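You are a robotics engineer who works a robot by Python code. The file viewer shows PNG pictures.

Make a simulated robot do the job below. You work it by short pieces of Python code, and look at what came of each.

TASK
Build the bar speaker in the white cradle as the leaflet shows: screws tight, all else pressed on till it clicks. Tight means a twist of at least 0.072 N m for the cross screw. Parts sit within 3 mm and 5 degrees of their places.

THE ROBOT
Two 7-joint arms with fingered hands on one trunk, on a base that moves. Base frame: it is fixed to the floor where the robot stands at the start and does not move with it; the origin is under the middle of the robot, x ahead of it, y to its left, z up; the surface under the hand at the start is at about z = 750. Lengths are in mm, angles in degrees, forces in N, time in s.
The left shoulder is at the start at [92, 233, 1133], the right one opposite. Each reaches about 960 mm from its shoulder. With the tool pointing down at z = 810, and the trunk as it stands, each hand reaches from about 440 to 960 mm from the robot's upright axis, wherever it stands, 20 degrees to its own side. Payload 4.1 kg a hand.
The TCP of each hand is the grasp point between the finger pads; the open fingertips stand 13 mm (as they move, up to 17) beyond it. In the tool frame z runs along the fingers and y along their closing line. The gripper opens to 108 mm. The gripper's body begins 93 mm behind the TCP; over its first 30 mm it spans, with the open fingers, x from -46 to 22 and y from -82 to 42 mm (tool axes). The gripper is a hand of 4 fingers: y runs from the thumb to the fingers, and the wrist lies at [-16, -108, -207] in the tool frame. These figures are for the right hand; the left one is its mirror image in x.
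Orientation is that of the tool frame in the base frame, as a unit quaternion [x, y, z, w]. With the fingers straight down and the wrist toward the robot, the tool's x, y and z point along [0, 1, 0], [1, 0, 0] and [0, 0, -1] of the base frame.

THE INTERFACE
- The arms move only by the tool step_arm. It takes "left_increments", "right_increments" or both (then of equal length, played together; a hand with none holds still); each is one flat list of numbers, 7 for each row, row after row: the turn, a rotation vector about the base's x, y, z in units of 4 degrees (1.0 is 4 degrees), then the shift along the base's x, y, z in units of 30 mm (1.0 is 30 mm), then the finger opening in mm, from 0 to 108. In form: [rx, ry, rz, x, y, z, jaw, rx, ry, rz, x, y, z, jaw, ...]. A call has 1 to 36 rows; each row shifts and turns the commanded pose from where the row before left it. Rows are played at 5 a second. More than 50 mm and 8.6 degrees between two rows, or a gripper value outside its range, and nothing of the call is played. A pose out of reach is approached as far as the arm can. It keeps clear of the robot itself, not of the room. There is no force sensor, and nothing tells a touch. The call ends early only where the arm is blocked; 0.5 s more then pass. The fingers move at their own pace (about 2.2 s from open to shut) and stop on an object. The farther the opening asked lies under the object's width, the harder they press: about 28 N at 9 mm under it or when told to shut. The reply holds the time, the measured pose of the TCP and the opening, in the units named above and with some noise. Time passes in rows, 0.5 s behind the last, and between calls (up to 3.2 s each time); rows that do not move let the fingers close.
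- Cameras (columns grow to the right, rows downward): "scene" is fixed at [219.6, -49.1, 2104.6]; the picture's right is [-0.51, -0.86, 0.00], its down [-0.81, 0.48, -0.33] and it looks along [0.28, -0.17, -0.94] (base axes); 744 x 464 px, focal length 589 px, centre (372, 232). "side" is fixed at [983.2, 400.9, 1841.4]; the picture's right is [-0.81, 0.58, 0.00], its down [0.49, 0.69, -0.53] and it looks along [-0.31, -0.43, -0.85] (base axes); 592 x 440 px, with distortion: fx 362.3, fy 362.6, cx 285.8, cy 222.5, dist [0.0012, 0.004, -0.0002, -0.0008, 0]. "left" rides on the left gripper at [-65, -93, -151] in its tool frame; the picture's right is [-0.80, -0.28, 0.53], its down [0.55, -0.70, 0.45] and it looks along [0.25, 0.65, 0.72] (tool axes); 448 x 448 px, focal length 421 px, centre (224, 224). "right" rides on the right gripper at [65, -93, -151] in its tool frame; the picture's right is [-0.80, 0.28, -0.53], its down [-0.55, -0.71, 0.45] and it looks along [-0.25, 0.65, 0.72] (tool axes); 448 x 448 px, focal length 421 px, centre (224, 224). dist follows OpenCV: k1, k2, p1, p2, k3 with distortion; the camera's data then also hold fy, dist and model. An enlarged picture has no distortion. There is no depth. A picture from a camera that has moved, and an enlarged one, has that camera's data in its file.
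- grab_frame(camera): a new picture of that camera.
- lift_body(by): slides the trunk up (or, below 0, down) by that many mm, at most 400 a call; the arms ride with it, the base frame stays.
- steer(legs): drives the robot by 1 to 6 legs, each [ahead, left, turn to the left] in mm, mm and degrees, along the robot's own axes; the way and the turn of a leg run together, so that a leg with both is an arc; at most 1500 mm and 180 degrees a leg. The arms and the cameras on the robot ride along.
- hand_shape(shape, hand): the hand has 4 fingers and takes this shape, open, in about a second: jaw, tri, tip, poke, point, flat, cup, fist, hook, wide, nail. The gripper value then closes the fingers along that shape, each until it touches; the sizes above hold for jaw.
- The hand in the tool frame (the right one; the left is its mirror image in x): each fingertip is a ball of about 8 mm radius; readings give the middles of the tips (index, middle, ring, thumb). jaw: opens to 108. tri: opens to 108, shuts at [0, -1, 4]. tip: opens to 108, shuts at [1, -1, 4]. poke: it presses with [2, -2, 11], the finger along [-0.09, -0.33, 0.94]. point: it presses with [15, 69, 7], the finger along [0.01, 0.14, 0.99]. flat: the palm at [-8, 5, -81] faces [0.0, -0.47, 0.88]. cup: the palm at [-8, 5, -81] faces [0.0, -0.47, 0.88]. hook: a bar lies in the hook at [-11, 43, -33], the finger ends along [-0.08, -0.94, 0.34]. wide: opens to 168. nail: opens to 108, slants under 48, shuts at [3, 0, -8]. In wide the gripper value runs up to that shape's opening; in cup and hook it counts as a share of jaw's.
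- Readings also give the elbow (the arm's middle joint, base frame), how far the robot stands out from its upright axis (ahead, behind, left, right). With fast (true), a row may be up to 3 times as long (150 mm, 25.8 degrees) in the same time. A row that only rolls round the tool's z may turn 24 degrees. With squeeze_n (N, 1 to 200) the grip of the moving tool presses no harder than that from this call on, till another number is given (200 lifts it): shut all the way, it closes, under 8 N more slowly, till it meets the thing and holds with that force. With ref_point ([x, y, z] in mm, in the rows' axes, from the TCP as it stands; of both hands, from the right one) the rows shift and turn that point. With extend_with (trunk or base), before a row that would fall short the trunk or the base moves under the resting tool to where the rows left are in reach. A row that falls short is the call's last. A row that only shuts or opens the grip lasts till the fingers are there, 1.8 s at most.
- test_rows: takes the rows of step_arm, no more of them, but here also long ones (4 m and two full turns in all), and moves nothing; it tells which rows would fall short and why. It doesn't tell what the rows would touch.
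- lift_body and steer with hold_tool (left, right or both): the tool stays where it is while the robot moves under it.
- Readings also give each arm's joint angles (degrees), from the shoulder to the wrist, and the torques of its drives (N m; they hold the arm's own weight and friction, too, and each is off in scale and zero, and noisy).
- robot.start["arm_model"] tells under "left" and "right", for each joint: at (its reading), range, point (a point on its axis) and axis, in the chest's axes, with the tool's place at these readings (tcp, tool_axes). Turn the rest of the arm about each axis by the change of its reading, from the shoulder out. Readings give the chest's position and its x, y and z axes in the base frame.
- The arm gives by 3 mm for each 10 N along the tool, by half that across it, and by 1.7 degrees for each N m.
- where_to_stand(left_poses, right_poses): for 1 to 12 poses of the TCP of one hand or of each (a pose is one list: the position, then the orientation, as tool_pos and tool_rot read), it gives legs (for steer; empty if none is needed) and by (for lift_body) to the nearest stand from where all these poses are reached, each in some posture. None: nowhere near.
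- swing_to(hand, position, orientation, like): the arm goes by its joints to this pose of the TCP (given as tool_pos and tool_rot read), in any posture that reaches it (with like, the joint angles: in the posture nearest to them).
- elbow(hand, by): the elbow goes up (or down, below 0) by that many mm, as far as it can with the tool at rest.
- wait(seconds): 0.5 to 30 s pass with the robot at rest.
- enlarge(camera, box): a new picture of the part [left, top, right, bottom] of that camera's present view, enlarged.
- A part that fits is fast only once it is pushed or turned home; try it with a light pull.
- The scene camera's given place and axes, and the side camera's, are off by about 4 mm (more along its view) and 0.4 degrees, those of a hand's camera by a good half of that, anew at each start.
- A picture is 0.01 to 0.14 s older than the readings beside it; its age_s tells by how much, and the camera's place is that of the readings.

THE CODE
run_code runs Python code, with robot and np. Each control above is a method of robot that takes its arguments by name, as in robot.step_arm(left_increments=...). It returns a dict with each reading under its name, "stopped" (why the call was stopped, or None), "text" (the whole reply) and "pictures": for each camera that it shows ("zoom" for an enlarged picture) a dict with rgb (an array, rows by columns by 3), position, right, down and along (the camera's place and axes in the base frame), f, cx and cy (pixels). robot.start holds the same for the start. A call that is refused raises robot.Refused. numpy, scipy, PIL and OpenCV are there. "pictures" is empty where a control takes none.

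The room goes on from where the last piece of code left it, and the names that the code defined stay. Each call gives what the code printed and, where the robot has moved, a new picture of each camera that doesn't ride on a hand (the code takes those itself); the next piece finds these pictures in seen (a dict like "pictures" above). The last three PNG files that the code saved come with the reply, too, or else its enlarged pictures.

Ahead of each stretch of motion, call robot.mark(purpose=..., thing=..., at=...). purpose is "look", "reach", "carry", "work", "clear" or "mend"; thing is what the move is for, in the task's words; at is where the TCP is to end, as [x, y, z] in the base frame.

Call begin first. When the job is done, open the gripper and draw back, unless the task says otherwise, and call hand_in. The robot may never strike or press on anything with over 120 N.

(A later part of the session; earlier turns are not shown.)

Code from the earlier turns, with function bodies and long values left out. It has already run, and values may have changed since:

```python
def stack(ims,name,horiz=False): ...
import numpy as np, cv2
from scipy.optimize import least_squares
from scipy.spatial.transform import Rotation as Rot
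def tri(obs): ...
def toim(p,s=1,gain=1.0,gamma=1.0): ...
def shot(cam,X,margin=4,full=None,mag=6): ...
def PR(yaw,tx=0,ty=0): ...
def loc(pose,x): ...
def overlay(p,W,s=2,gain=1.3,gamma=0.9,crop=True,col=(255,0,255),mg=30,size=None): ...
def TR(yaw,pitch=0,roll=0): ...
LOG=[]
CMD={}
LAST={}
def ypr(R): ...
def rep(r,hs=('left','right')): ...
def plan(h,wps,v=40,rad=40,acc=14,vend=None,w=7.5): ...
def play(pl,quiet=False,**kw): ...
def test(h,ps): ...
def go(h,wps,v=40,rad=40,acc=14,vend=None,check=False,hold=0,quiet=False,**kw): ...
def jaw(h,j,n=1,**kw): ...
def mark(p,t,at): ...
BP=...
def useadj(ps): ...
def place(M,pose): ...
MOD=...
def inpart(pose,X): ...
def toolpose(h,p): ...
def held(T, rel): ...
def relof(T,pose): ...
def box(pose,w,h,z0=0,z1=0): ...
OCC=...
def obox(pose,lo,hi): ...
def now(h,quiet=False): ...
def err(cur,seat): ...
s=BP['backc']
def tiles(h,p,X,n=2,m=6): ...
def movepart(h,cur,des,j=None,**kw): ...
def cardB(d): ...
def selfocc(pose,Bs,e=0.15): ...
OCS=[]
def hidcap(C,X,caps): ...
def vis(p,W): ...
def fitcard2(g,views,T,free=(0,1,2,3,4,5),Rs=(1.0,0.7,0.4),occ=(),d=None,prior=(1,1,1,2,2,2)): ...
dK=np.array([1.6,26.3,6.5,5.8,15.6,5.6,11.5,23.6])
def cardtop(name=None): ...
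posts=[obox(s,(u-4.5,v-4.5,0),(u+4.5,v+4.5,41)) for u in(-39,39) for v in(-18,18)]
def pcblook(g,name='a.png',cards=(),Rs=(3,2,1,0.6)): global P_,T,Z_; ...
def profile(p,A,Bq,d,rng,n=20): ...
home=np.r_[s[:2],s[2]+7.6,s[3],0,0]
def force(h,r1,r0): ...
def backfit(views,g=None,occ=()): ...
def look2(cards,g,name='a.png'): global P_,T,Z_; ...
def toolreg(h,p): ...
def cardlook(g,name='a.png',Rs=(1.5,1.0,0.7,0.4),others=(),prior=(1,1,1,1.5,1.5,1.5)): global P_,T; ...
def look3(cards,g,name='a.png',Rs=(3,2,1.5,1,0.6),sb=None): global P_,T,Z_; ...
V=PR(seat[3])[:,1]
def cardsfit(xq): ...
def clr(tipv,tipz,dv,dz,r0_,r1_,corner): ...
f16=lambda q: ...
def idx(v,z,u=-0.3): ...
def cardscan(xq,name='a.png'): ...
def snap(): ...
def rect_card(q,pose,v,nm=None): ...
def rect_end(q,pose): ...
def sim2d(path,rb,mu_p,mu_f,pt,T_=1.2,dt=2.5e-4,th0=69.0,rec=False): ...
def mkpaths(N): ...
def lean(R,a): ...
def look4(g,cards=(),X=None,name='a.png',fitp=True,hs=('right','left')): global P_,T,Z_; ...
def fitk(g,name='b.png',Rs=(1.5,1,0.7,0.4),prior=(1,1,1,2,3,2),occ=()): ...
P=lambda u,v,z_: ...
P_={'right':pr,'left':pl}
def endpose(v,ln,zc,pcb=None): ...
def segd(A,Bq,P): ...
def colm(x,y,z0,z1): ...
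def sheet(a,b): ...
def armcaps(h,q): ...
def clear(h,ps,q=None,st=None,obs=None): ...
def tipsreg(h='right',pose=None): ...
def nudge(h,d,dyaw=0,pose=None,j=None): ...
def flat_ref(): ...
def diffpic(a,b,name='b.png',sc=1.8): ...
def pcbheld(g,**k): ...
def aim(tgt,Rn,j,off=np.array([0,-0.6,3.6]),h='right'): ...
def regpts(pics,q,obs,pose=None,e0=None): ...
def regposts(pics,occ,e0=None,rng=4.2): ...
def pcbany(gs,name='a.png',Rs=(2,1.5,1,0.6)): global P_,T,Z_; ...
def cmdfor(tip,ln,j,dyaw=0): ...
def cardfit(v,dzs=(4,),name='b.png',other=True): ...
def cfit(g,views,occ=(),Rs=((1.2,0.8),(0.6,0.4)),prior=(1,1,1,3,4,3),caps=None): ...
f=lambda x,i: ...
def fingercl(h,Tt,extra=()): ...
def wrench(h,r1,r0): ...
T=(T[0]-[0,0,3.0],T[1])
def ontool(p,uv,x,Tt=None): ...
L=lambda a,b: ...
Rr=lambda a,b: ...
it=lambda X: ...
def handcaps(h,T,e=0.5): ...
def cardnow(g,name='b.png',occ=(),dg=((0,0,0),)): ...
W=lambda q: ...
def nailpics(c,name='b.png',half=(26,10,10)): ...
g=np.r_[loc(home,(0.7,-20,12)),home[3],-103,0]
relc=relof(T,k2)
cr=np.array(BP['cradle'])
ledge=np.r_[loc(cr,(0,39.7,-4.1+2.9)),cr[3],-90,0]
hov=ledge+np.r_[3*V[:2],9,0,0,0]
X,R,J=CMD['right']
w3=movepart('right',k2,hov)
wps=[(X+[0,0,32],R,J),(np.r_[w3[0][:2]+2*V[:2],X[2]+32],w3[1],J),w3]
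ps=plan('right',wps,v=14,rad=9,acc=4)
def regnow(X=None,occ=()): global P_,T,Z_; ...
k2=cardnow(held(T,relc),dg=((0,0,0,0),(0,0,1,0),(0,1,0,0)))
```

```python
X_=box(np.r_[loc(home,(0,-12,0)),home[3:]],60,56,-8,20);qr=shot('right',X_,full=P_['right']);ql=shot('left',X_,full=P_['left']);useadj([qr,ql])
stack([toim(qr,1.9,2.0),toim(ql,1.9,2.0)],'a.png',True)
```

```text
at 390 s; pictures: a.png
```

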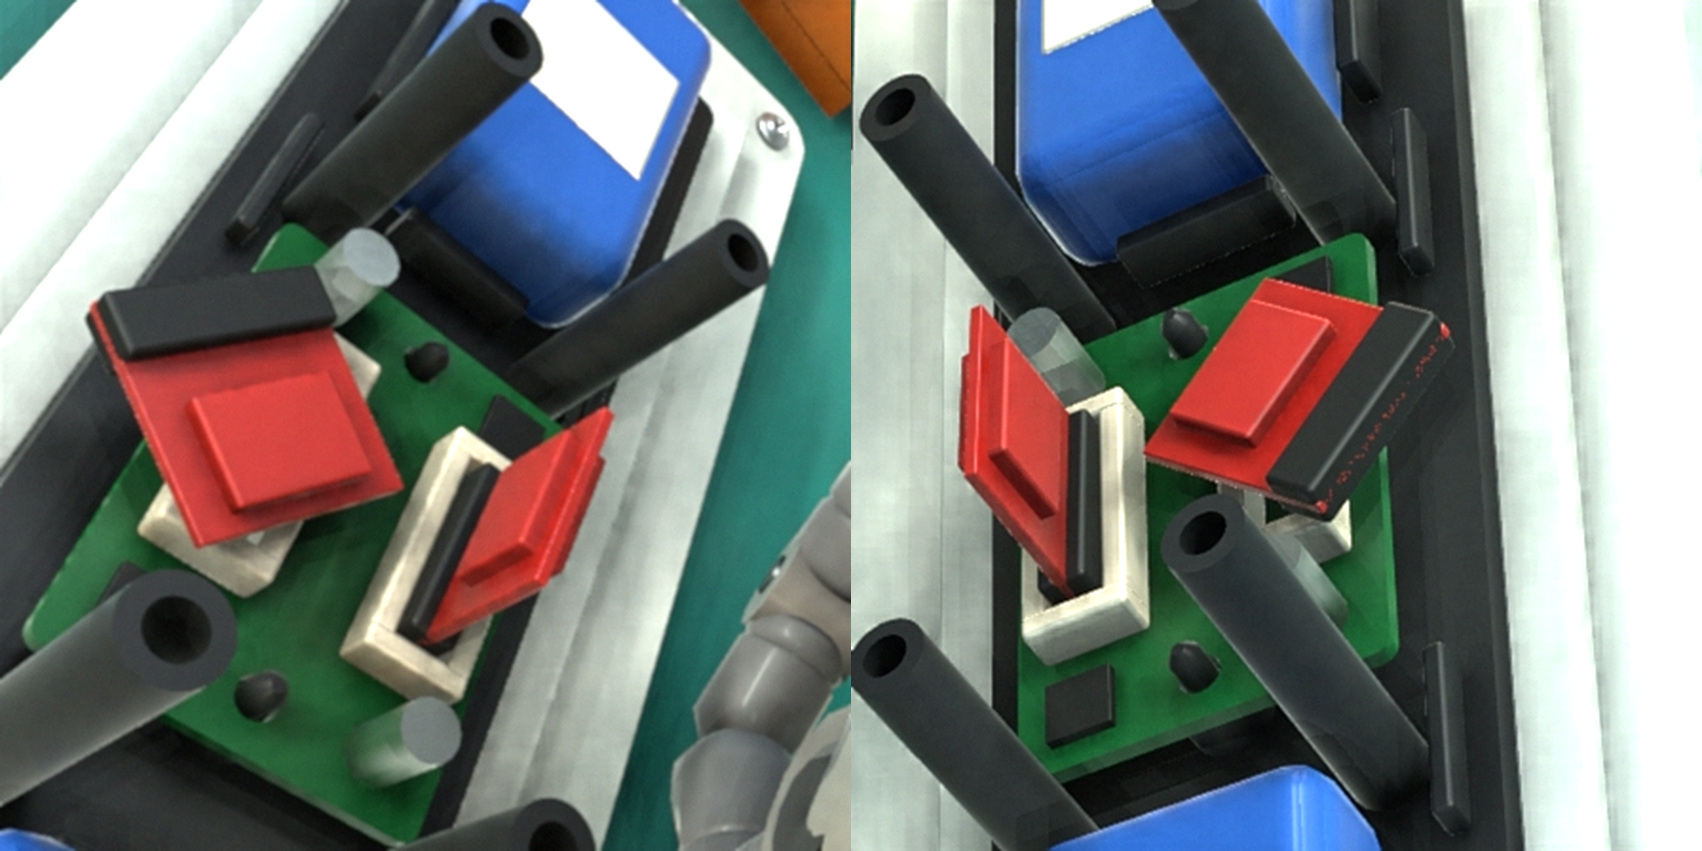

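```python
def topose(X,R):
    yaw=np.degrees(np.arctan2(R[1,0],R[0,0]))+90
    f=lambda a:Rot.from_matrix(PR(*a).T@R).as_rotvec()
    d=np.degrees(Rot.from_matrix(PR(yaw).T@R).as_rotvec());a=least_squares(f,[yaw,d[0],d[1]]).x;return np.r_[X,a]
A_=1.9
pa,_=tri([(qr,np.array([402,487])/A_),(ql,np.array([1146-851,451])/A_)]);pb,_=tri([(qr,np.array([198,545])/A_),(ql,np.array([1268-851,280])/A_)]);pc,_=tri([(qr,np.array([94,309])/A_),(ql,np.array([1444-851,329])/A_)])
print(inpart(home,np.array([pa,pb,pc])))
ex=(pb-pa)/np.linalg.norm(pb-pa);ez=(pb-pc);ez-=ex*(ez@ex);ez/=np.linalg.norm(ez)
g=topose((pa+pb)/2-26.2*ez-[0,0,0.6],np.c_[ex,np.cross(ez,ex),ez]);print(err(g,home))
k2=cardnow(g,dg=((0,0,0,0),(0,0,0.5,0),(0,0,-0.5,0)))
print(inpart(home,loc(k2,[(-12,0,0),(12,0,0),(12,0,26.2),(-12,0,26.2),(0,0,12)])))
```

```text
[[ -0.13   0.72  10.28]
 [ 18.16 -14.27   9.48]
 [  2.13 -33.59   8.45]]
[ -7.61 -27.     8.2  -37.47 -87.6    2.97]
[107, 125] [ -7.49 -26.53   8.65 -38.74 -88.48   1.49]
[107, 124] [ -7.5  -26.53   8.67 -38.73 -88.48   1.57]
[107, 125] [ -7.49 -26.53   8.65 -38.75 -88.48   1.48]
tips in card [[-54.4, 7.9, 67.5], [-43.4, 6.4, 76.0]]
[[-16.73 -18.87   8.85]
 [  1.74 -34.19   8.45]
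 [ 18.47 -14.03   9.14]
 [  0.     1.29   9.54]
 [  0.17 -17.3    8.97]]
at 390 s; pictures: b.png
```

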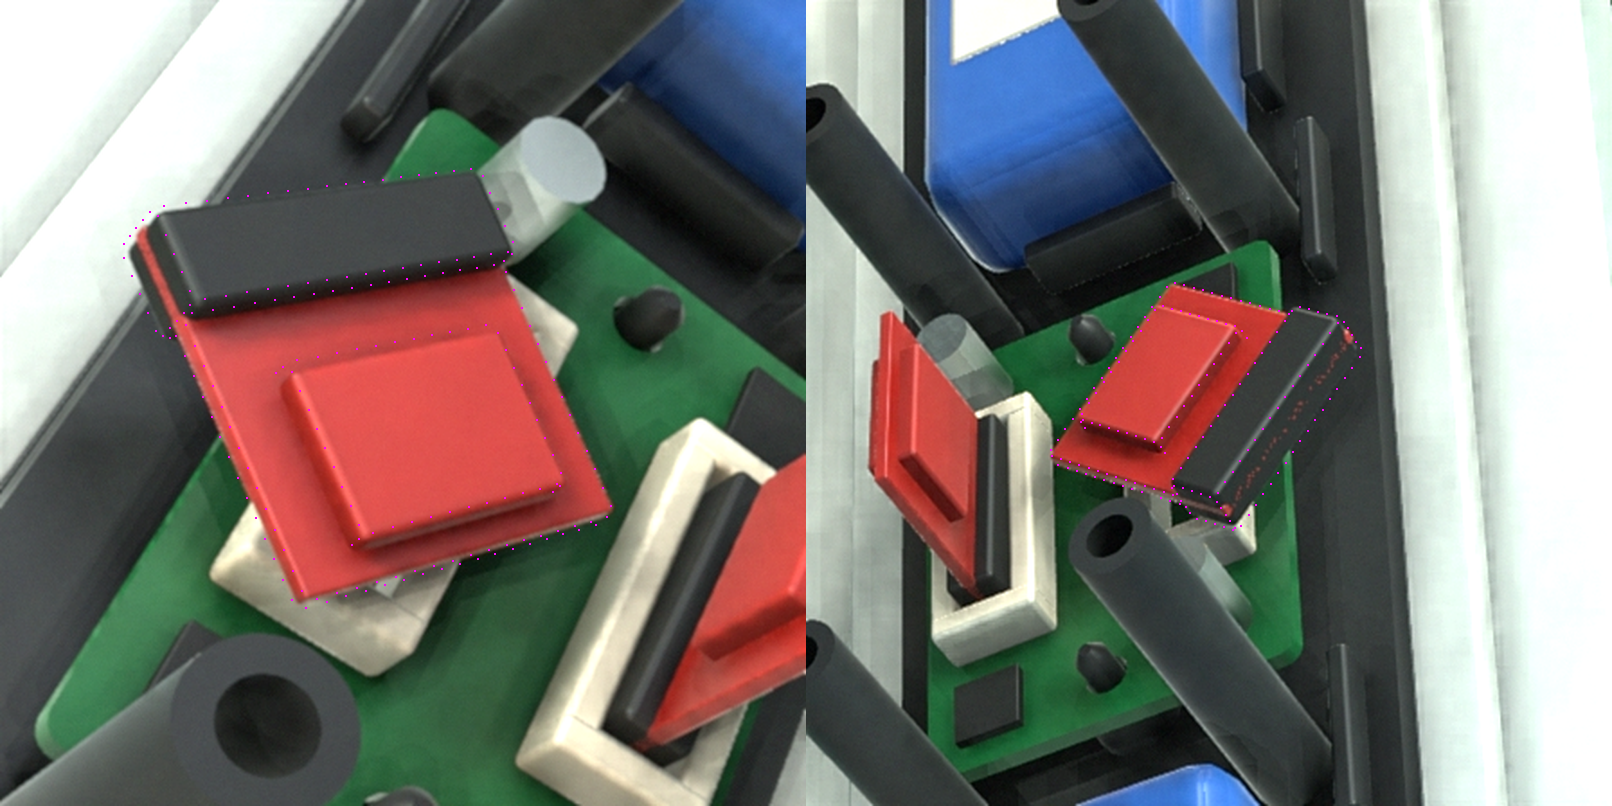

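```python
piv=loc(k2,(0,0,11));print(inpart(home,piv))
Rt=TR(105,-2,0);offc=np.array([0.5,-0.7,3.7])
X,R,J=CMD['right']
w0=(X+[0,0,45],R,J);w1=aim(np.r_[piv[:2],home[2]+58],Rt,0,offc)
ps=plan('right',[w0,w1],v=22,rad=20,acc=7);print(len(ps),test('right',ps));q_=clear('right',ps)
ps2=[(w1[0]-[0,0,38],TR(a,-2,0),0) for a in np.linspace(105,-37,20)];clear('right',ps2,q_)
print(test('right',ps+[ps2[0]]+ps2[1:]))
```

```text
[ -0.47 -18.07   8.94]
15 every row is in reach
right fingertips at the last pose, as now bent (base frame): [[506.0, -61.0, 846.0], [521.0, -69.0, 896.0], [539.0, -68.0, 905.0], [511.0, -73.0, 848.0]]
clear {'yellow': (118, 1, 0), 'blue': (128, 0, 0), 'leaf1': (139, 5, 0), 'leaf2': (183, 5, 0)} q [ 72.   9. -68.  70.  99. -63. -52.] err 0.0 margin 32 elbow [ 312. -417. 1087.]
clear {'yellow': (122, 1, 3), 'blue': (124, 0, 5), 'leaf1': (193, 1, 0), 'leaf2': (213, 1, 0)} q [  56.  -11.  -72.   70.   12. -104.  106.] err 0.0 margin 11 elbow [ 245. -307.  979.]
every row is in reach
right fingertips at the last pose, as now bent (base frame): [[517.0, -67.0, 808.0], [500.0, -69.0, 858.0], [486.0, -82.0, 867.0], [506.0, -60.0, 810.0]]
at 390 s; pictures: scene, side
```

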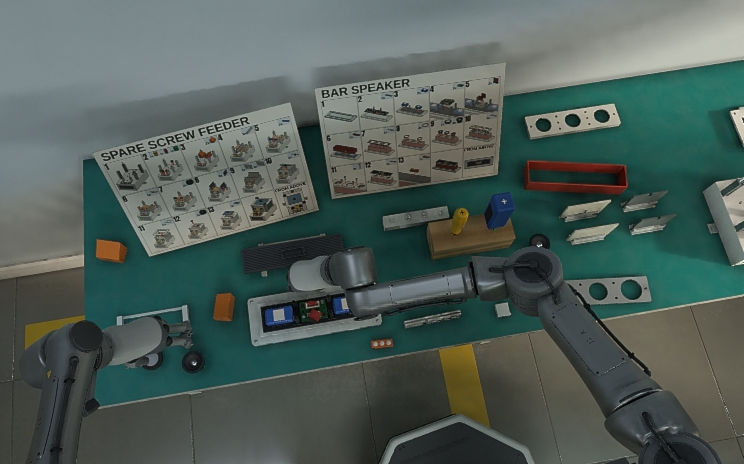

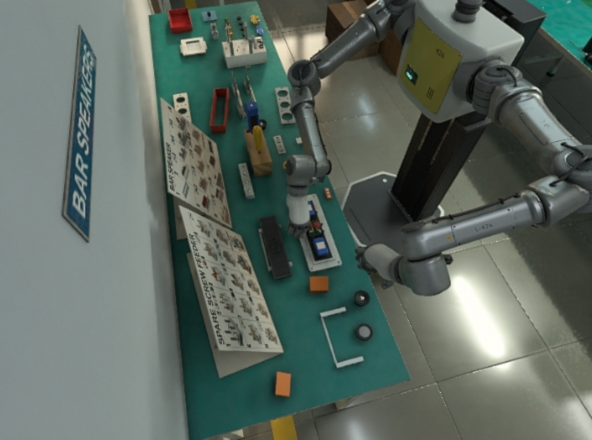

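```python
mark('mend','red card',w1[0]-[0,0,38])
play({'right':ps},squeeze_n=9,quiet=True)
rep(robot.hand_shape(shape='tip',hand='right'),());CMD['right']=(*CMD['right'][:2],108)
X,R,J=CMD['right']
play({'right':[(X,R,0)]},squeeze_n=9,quiet=True)
go('right',[(X-[0,0,31],R,0)],v=8,acc=3,squeeze_n=9)
xt=pcbany([np.r_[loc(home,(0,0,0.3)),home[3],0,0]])
k2=cardnow(k2)
```

```text
right t 400.0 pos [512.  -65.4 808.6] ypr [105.06  -2.43   0.03] err [2.6  1.44 0.3 ] w 0.3
   tips [[2.7, 3.2, 3.7], [-9.0, -2.8, -62.8], [-26.4, -4.7, -70.7], [1.5, -7.4, 2.4]] q [73.5, 7.7, -72.4, 66.0, 104.1, -59.2, -56.5] chest 1192.6
reg [-0.06 -0.15 -0.01  1.46 -2.95 -0.58] 71 / 73
reg [-0.01 -0.02 -0.06 -0.3  -0.39 -1.12] 74 / 78
75 [-0.42  0.08 -0.13  0.78  0.57  1.43]
tips in home [[-3.0, -21.1, 26.3], [4.8, -13.8, 27.2]] in pcb [[-3.5, -20.9, 26.6], [4.4, -13.7, 27.6]]
[67, 100] [ -6.98 -26.3    8.25 -38.71 -87.77   1.03]
tips in card [[-0.4, -17.8, 7.2], [1.0, -18.3, 17.9]]
at 400 s; pictures: scene, side, a.png, b.png
```

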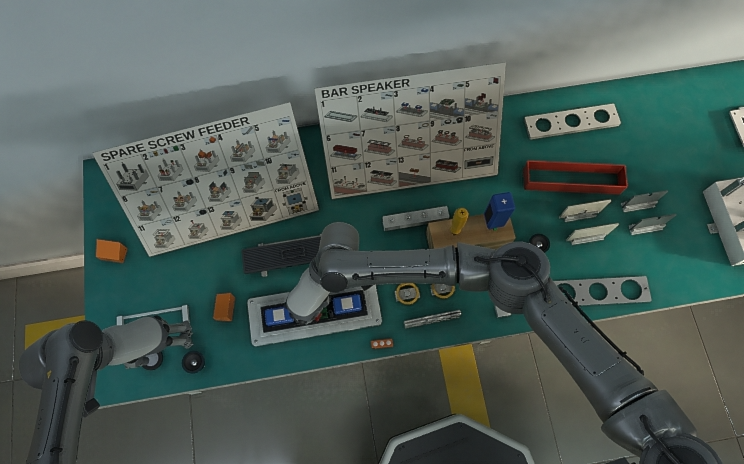

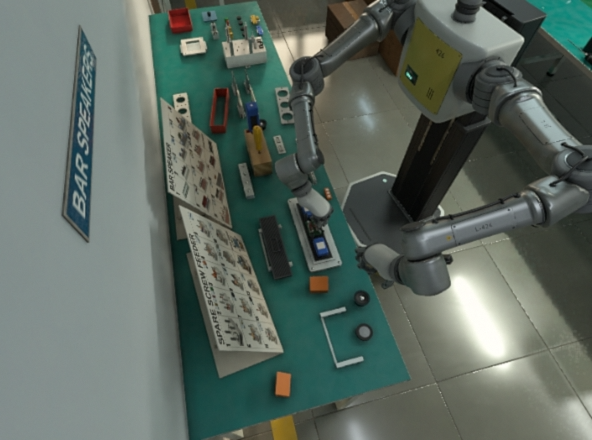

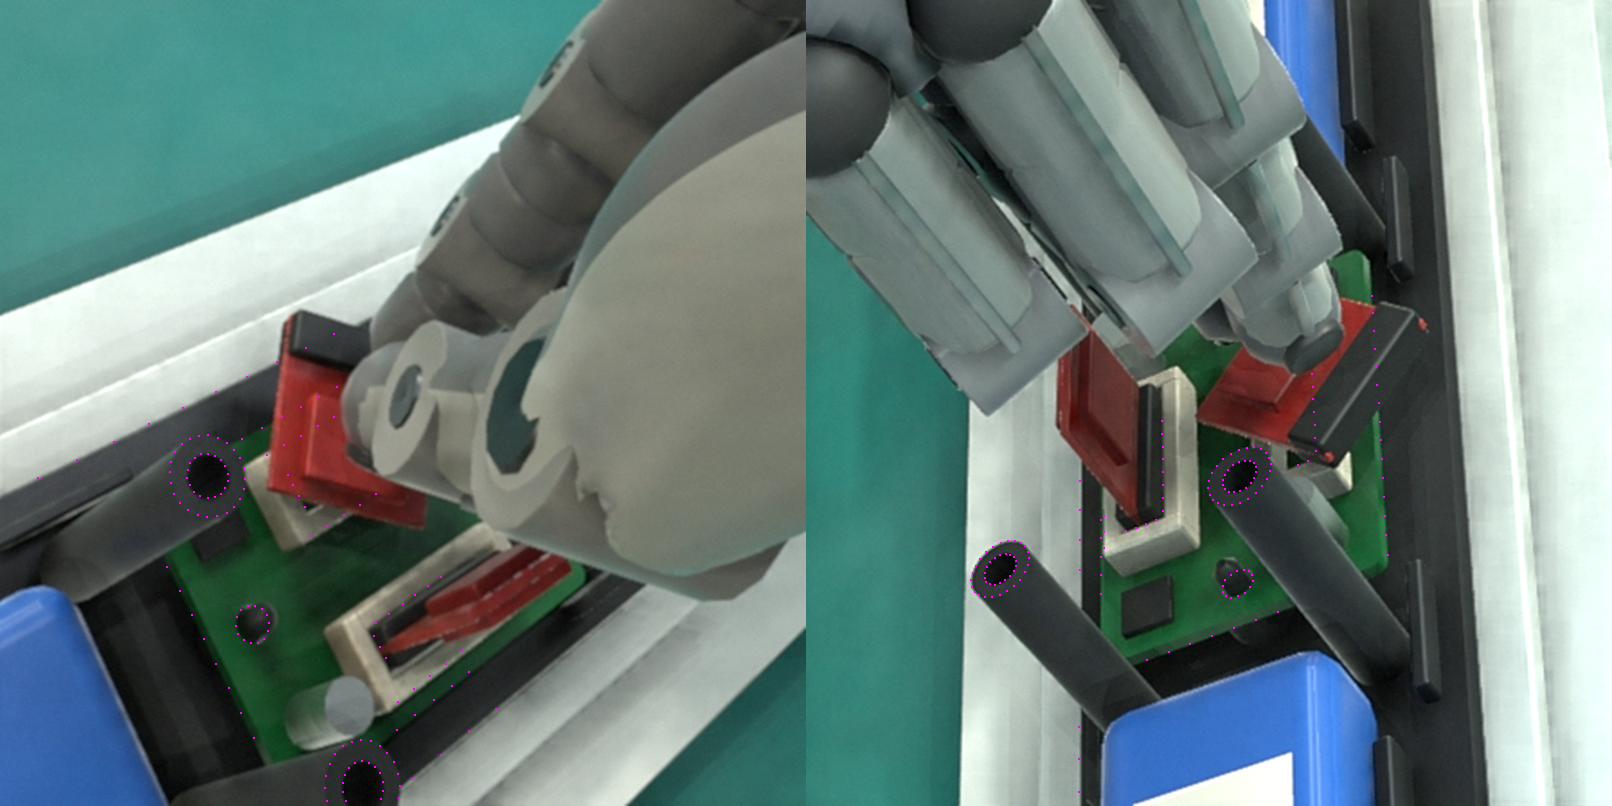

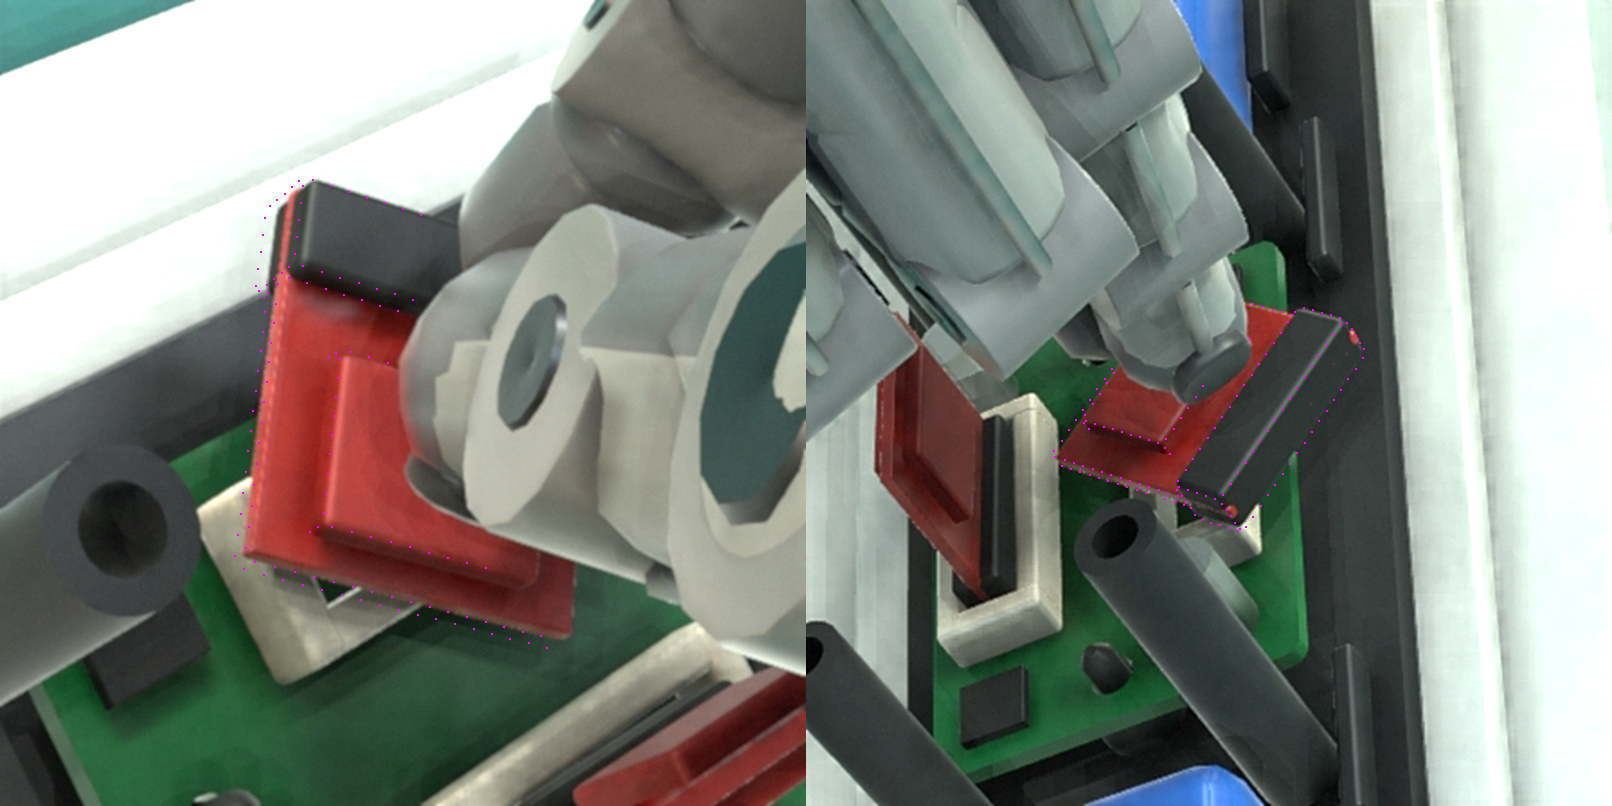

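```python
k2=np.r_[loc(home,(-7.5,-26.53,8.65)),home[3]-38.74,-88.48,1.5]
go('right',[nudge('right',(-0.3,0.8,-4),4,j=3)],v=2,hold=1,squeeze_n=200)
xt=pcbany([np.r_[loc(home,(0,0,0.3)),home[3],0,0]]);print(tipsreg(pose=k2)[[0,3]])
```

```text
right t 401.7 pos [511.7 -65.7 802.8] ypr [108.88  -2.11   0.11] err [ 1.44  1.16 -1.5 ] w 4.4
   tips [[1.3, 8.7, 4.1], [-9.8, -3.0, -52.7], [-27.0, -6.9, -59.5], [0.7, -10.1, 2.8]] q [73.6, 5.7, -71.4, 61.9, 105.4, -62.7, -62.2] chest 1192.6
reg [-0.01 -0.03 -0.03  1.16 -3.02  0.1 ] 71 / 74
reg [-0.   -0.01 -0.05 -0.3  -0.47 -1.15] 75 / 80
66 [-0.37  0.13 -0.24  0.64  0.32  1.54]
tips in home [[-7.6, -23.0, 21.9], [6.3, -10.3, 22.5]] in pcb [[-8.1, -22.9, 22.0], [6.0, -10.4, 23.0]]
[[ -2.6  -13.1    3.01]
 [  0.07 -13.27  21.67]]
at 402 s; pictures: scene, side, a.png
```

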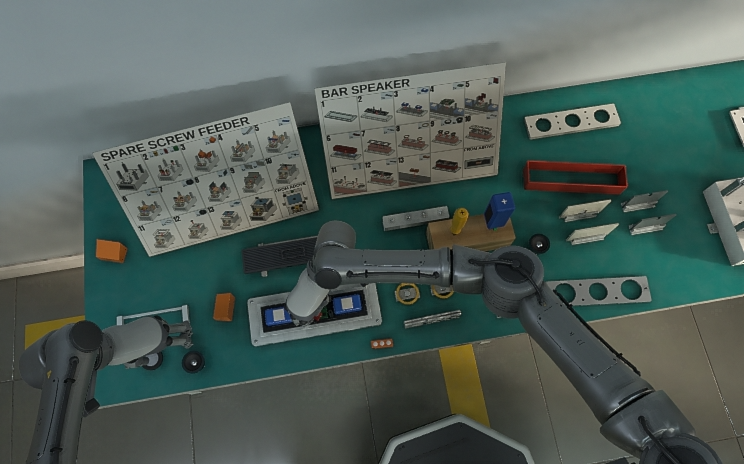

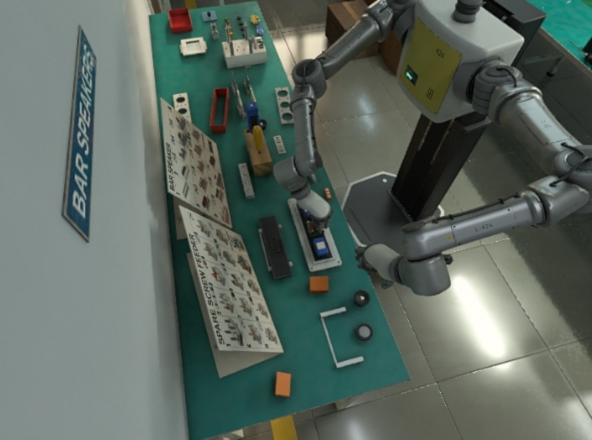

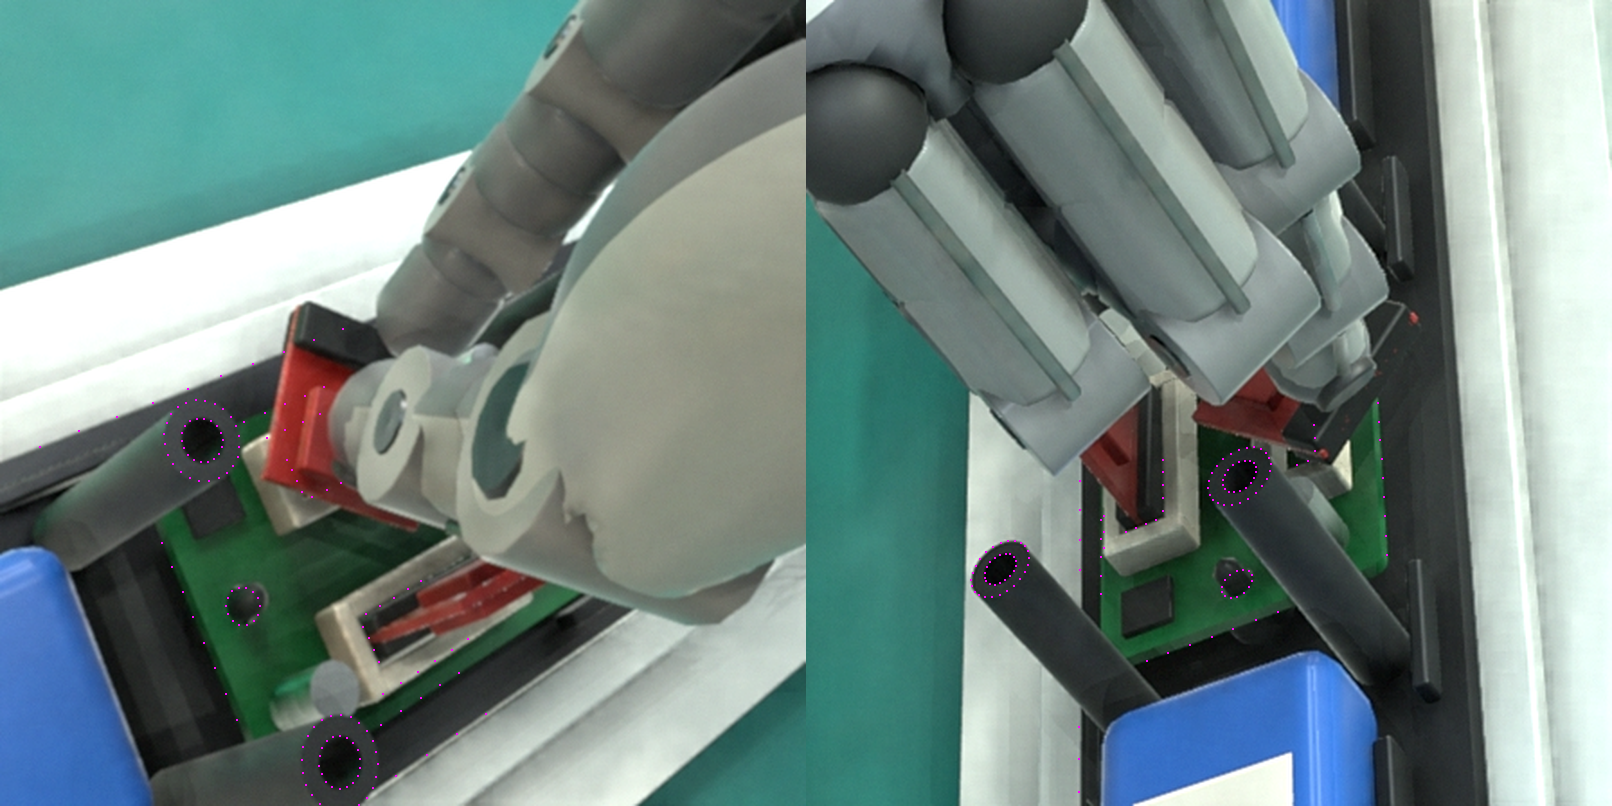

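```python
r0=LOG[-1]
go('right',[nudge('right',(0.6,-0.3,-4.2))],v=1.5)
print(force('right',LAST,r0))
xt=pcbany([np.r_[loc(home,(0,0,0.3)),home[3],0,0]]);print(tipsreg(pose=k2)[[0,3]])
```

```text
right t 402.8 pos [511.6 -65.4 802.8] ypr [108.88  -2.     0.13] err [1.84 1.91 2.7 ] w 3.2
   tips [[1.3, 8.7, 4.1], [-10.1, -4.4, -51.0], [-27.1, -8.6, -60.9], [2.0, -8.9, 2.8]] q [73.7, 5.5, -71.4, 61.6, 105.3, -62.8, -62.2] chest 1191.8
[ -1.94  -0.77 -11.05]
reg [-0.   -0.    0.02  1.69 -3.27  0.34] 76 / 76
reg [-0.   -0.03 -0.07 -0.25 -0.39 -1.1 ] 79 / 80
62 [-0.31  0.16 -0.25  0.7   0.55  1.5 ]
tips in home [[-7.8, -22.9, 21.8], [6.1, -12.0, 22.5]] in pcb [[-8.3, -22.7, 22.1], [5.7, -12.0, 23.0]]
[[ -2.78 -13.04   2.99]
 [  0.99 -13.36  20.24]]
at 403 s; pictures: scene, side, a.png
```

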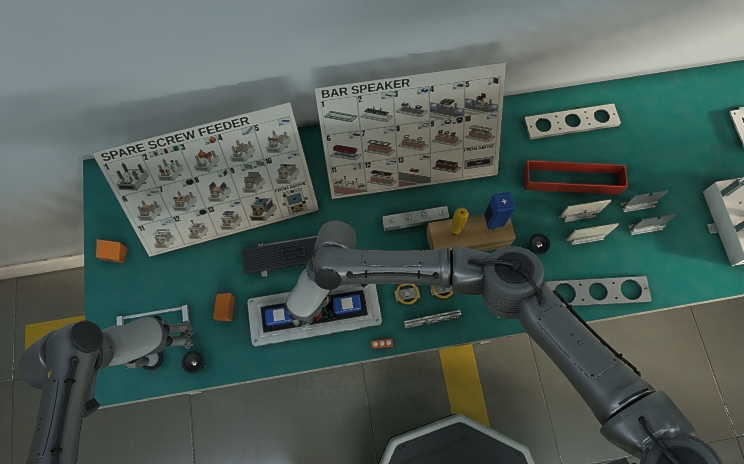

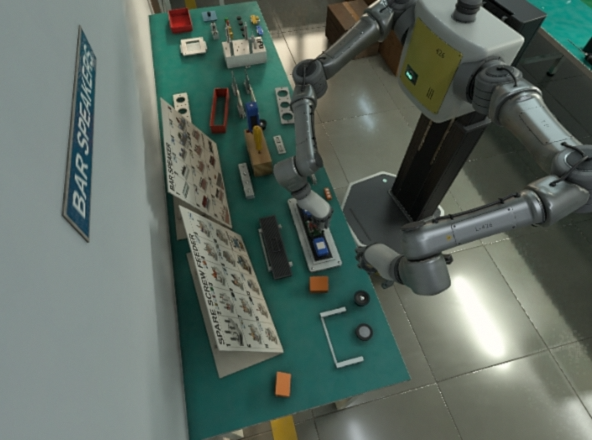

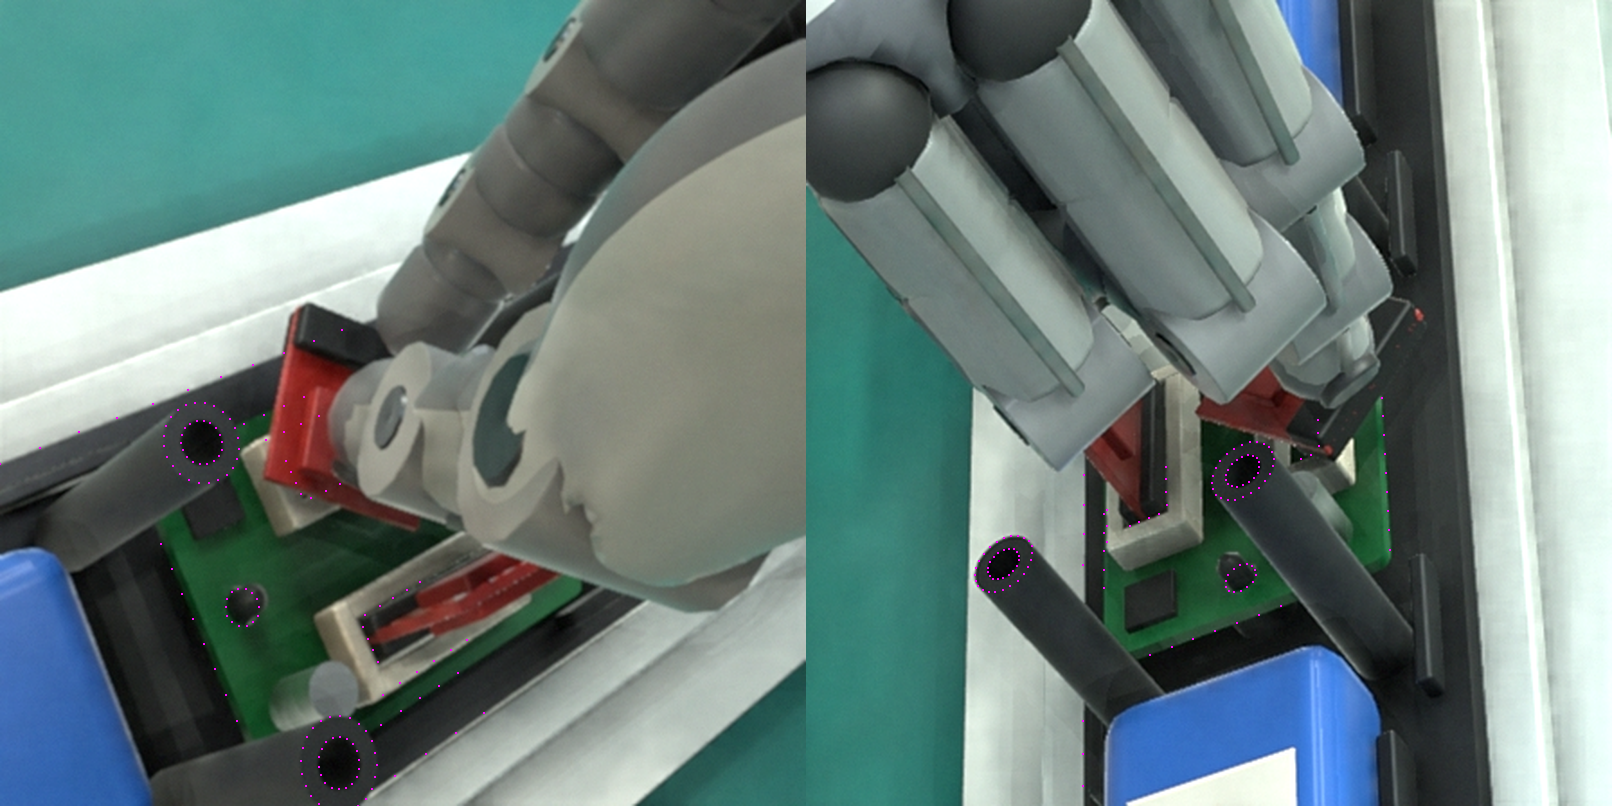

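```python
rfree=r0
def twist(d,dyaw,rate=6.0,off=np.array([1.6,-0.1,3.5]),**kw):
    X,R,J=CMD['right'];c=X+R@off;n=max(int(np.ceil(abs(dyaw)/rate)),int(np.ceil(np.linalg.norm(d)/1.5)),1);ps=[]
    for i in range(1,n+1):
        a=i/n;Rn=Rot.from_euler('z',dyaw*a,degrees=True).as_matrix()@R;ps.append((c+PR(s[3])@np.array(d,float)*a-Rn@off,Rn,J))
    return ps
p0=nudge('right',(0,0,2.0));CMDs=CMD['right'];CMD['right']=p0;ps=[p0]+twist((0.8,3.6,0),-45);CMD['right']=CMDs
play({'right':ps})
xt=pcbany([np.r_[loc(home,(0,0,0.3)),home[3],0,0]])
def cardguess(yaw,zc=11.6):
    m=tipsreg(pose=home)[[0,3]].mean(0);R=PR(home[3]+yaw,-90,0);c=loc(home,(m[0],m[1],8.9));return np.r_[c-R@[-0.9,0,zc],home[3]+yaw,-90,0]
res=[];X_=box(np.r_[loc(home,(0,-14,0)),home[3:]],48,46,4,14);qr=shot('right',X_,full=P_['right']);ql=shot('left',X_,full=P_['left']);useadj([qr,ql])
def cardsearch(yaws,name='b.png'):
    X_=box(np.r_[loc(home,(0,-14,0)),home[3:]],48,46,4,14);qr=shot('right',X_,full=P_['right']);ql=shot('left',X_,full=P_['left']);useadj([qr,ql]);res=[]
    for a in yaws:
        n,x=cfit(cardguess(a),(qr,ql),posts,Rs=((2,1.2),(0.8,0.5)),prior=(2,2,0.5,5,2,2));res.append((sum(n),x));print(a,n,err(x,home))
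    x=max(res,key=lambda a:a[0])[1];OCC[:]=selfocc(x,cardB(dK))
    stack([overlay(q,place(MOD['card'],x),s=1.8,crop=False,gain=2.0) for q in(qr,ql)],name,True);OCC[:]=[];OCS[:]=[]
    print('tips in card',tipsreg(pose=x)[[0,3]].round(1).tolist(),'card mid',inpart(home,loc(x,(0,0,11.8))));return x
k2=cardsearch((-84,-77,-70,-60))
```

```text
right t 405.1 pos [514.5 -68.6 804.1] ypr [64.1  -2.41 -0.27] err [1.77 1.95 2.  ] w 5.6
   tips [[1.3, 8.7, 4.1], [-10.1, -4.4, -51.0], [-27.1, -8.6, -60.9], [1.2, -10.9, 2.3]] q [70.2, 16.3, -84.3, 88.2, 58.9, -39.6, 17.7] chest 1192.3
reg [ 0.01 -0.01  0.07 -0.14 -2.52 -0.15] 63 / 65
reg [-0.01 -0.02 -0.05 -0.25 -0.36 -1.02] 69 / 74
58 [-0.2   0.1  -0.23  0.79  0.08  1.3 ]
tips in home [[-8.7, -13.7, 21.8], [10.9, -15.2, 22.8]] in pcb [[-9.2, -13.7, 21.9], [10.4, -15.4, 23.3]]
-84 [10, 24] [ -9.58 -17.08   9.6  -78.45 -84.32   9.18]
-77 [11, 27] [-10.21 -18.76   8.91 -92.14 -86.99 -16.01]
-70 [9, 17] [ -8.74 -20.58   8.59 -66.41 -90.56   0.11]
-60 [19, 14] [ -7.41 -20.18   7.77 -64.8  -91.14  -2.77]
tips in card [[-2.4, -13.5, 2.6], [1.9, -13.2, 21.8]] card mid [  1.46 -17.06   9.23]
at 405 s; pictures: scene, side, a.png, b.png
```

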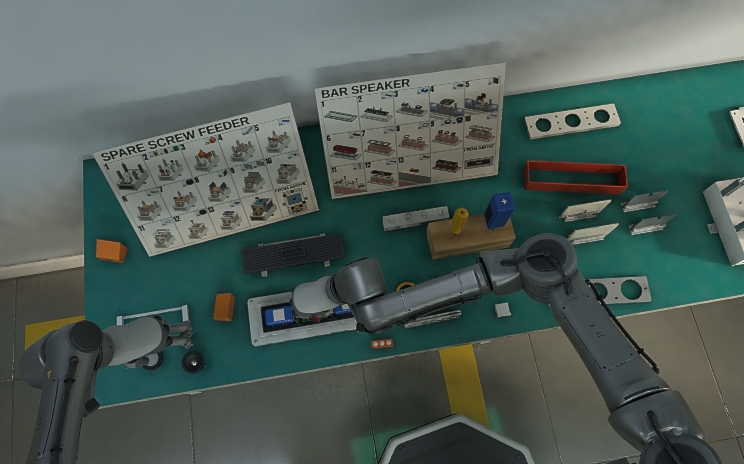

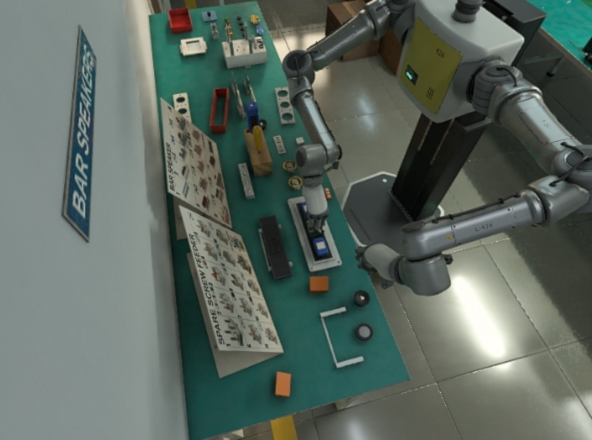

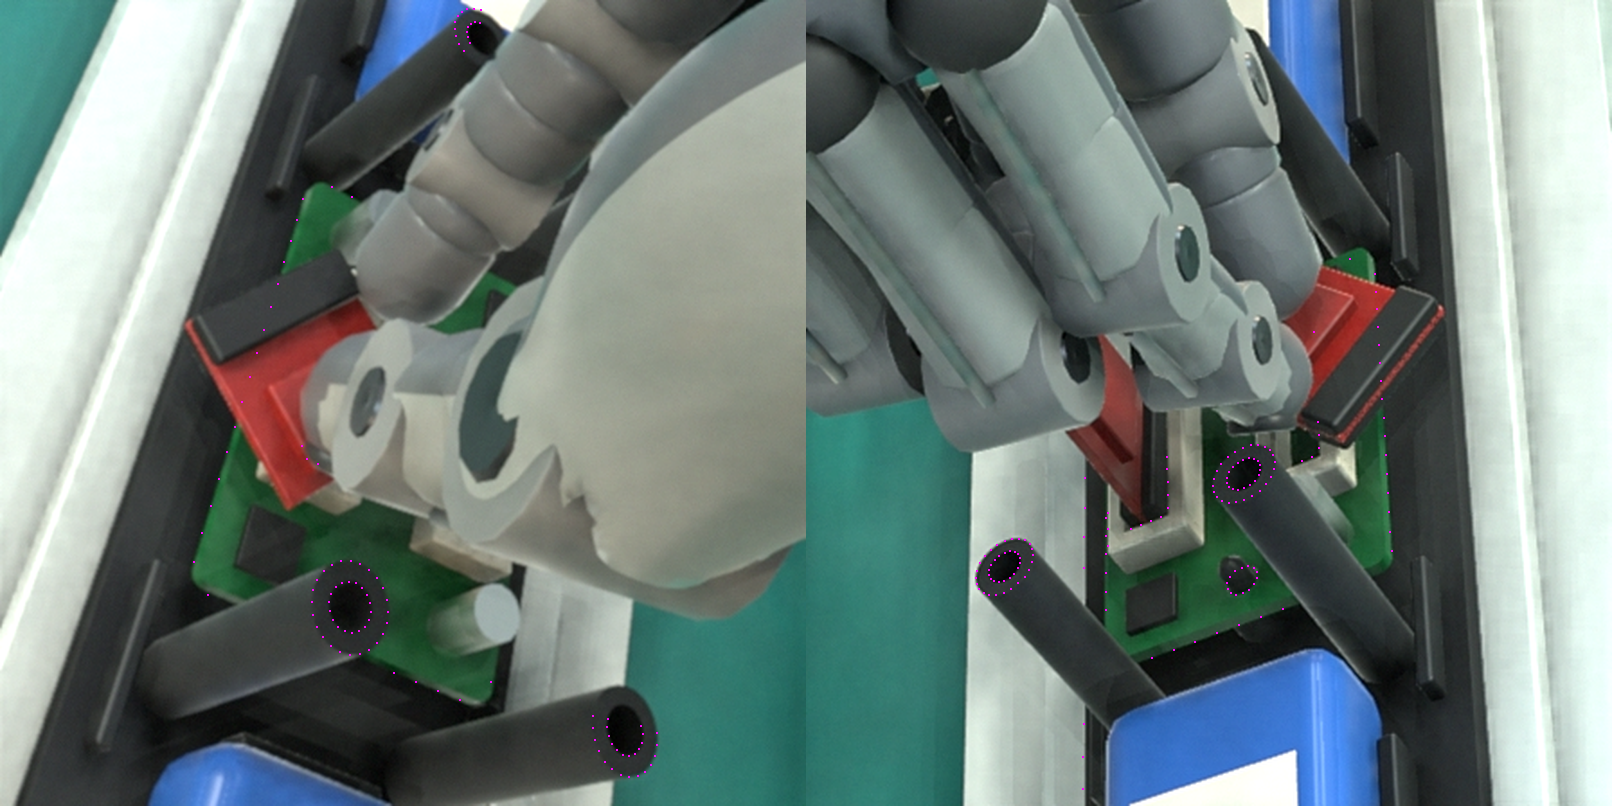

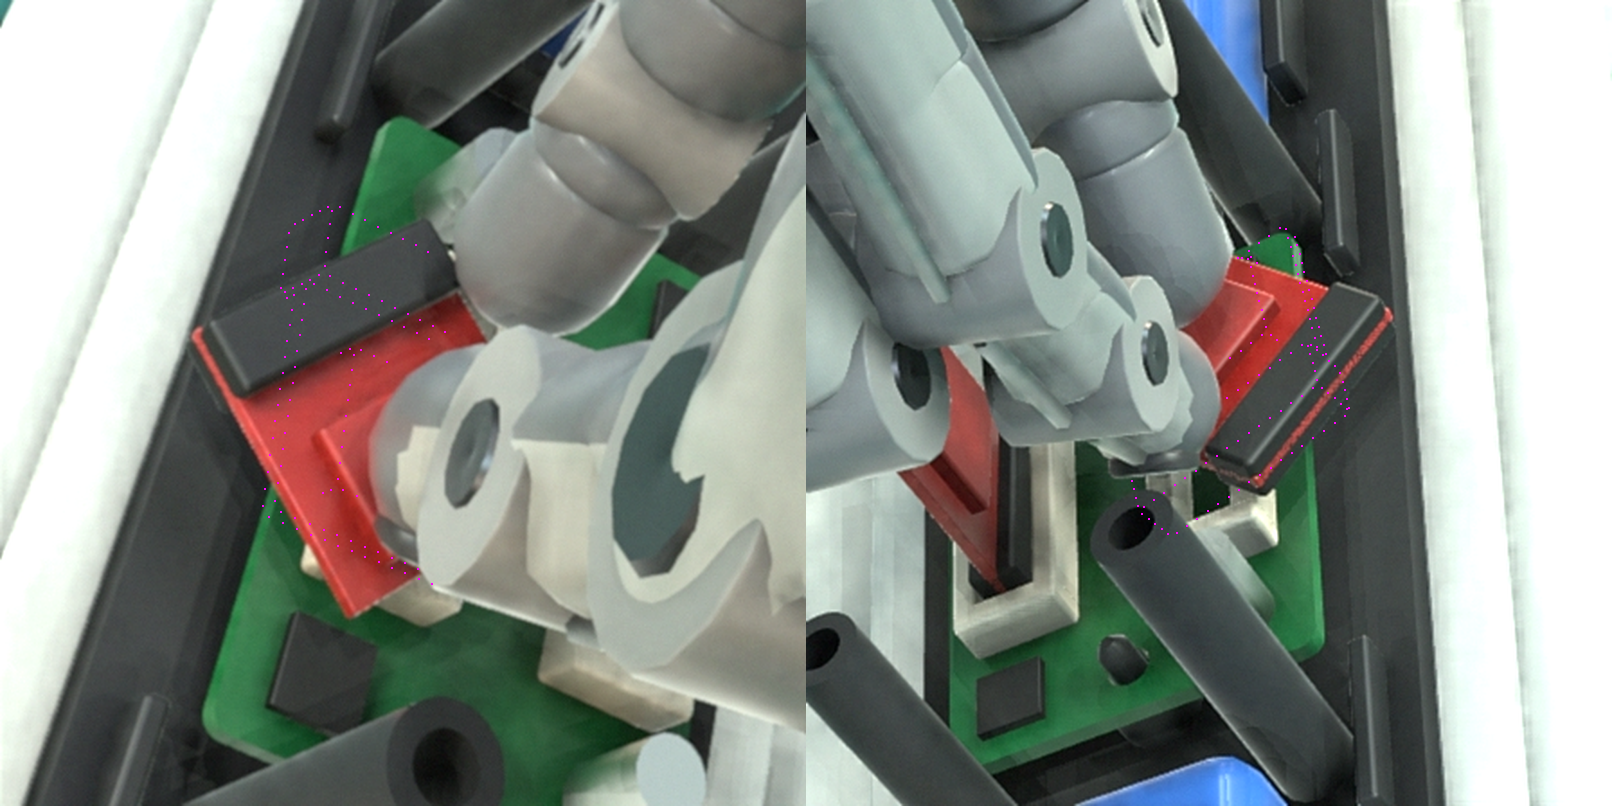

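```python
qr=shot('right',X_,full=P_['right']);ql=shot('left',X_,full=P_['left']);useadj([qr,ql]);res=[]
for d in((3,-4,-38),(4,-5,-36),(2.5,-5.5,-36),(4,-3,-34)):
    g=np.r_[loc(home,(-7.5+d[0],-26.53+d[1],8.65)),home[3]+d[2],-89,1];n,x=cfit(g,(qr,ql),posts,Rs=((2,1.2),(0.8,0.5)),prior=(2,2,0.5,5,2,2));res.append((sum(n),x));print(n,err(x,home))
k2=max(res,key=lambda a:a[0])[1];OCC[:]=selfocc(k2,cardB(dK))
stack([overlay(q,place(MOD['card'],k2),s=1.8,crop=False,gain=2.0) for q in(qr,ql)],'a.png',True);OCC[:]=[];OCS[:]=[]
print(tipsreg(pose=k2)[[0,3]]);print(inpart(home,loc(k2,[(-12,0,0),(12,0,0),(12,0,26.2),(-12,0,26.2),(0,0,12),(-7.8,0,11.5),(7.8,0,11.5),(7.8,0,23.6),(-7.8,0,23.6)])))
```

```text
[65, 69] [ -4.98 -27.93   7.96 -38.78 -84.58   4.89]
[40, 49] [ -4.08 -28.63   7.83 -40.06 -82.52   3.52]
[31, 40] [ -7.46 -32.12   9.77 -41.9  -97.06  -1.2 ]
[65, 68] [ -4.93 -27.92   7.91 -38.64 -84.35   5.  ]
[[-13.   -12.34   9.31]
 [  2.51 -13.09  21.41]]
[[-13.91 -19.95   8.65]
 [  3.96 -35.91   7.27]
 [ 21.45 -16.55   9.67]
 [  3.58  -0.59  11.05]
 [  3.03 -19.06   9.06]
 [ -3.11 -14.24   9.46]
 [  8.51 -24.62   8.56]
 [ 16.58 -15.68   9.68]
 [  4.97  -5.3   10.57]]
at 405 s; pictures: a.png
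```

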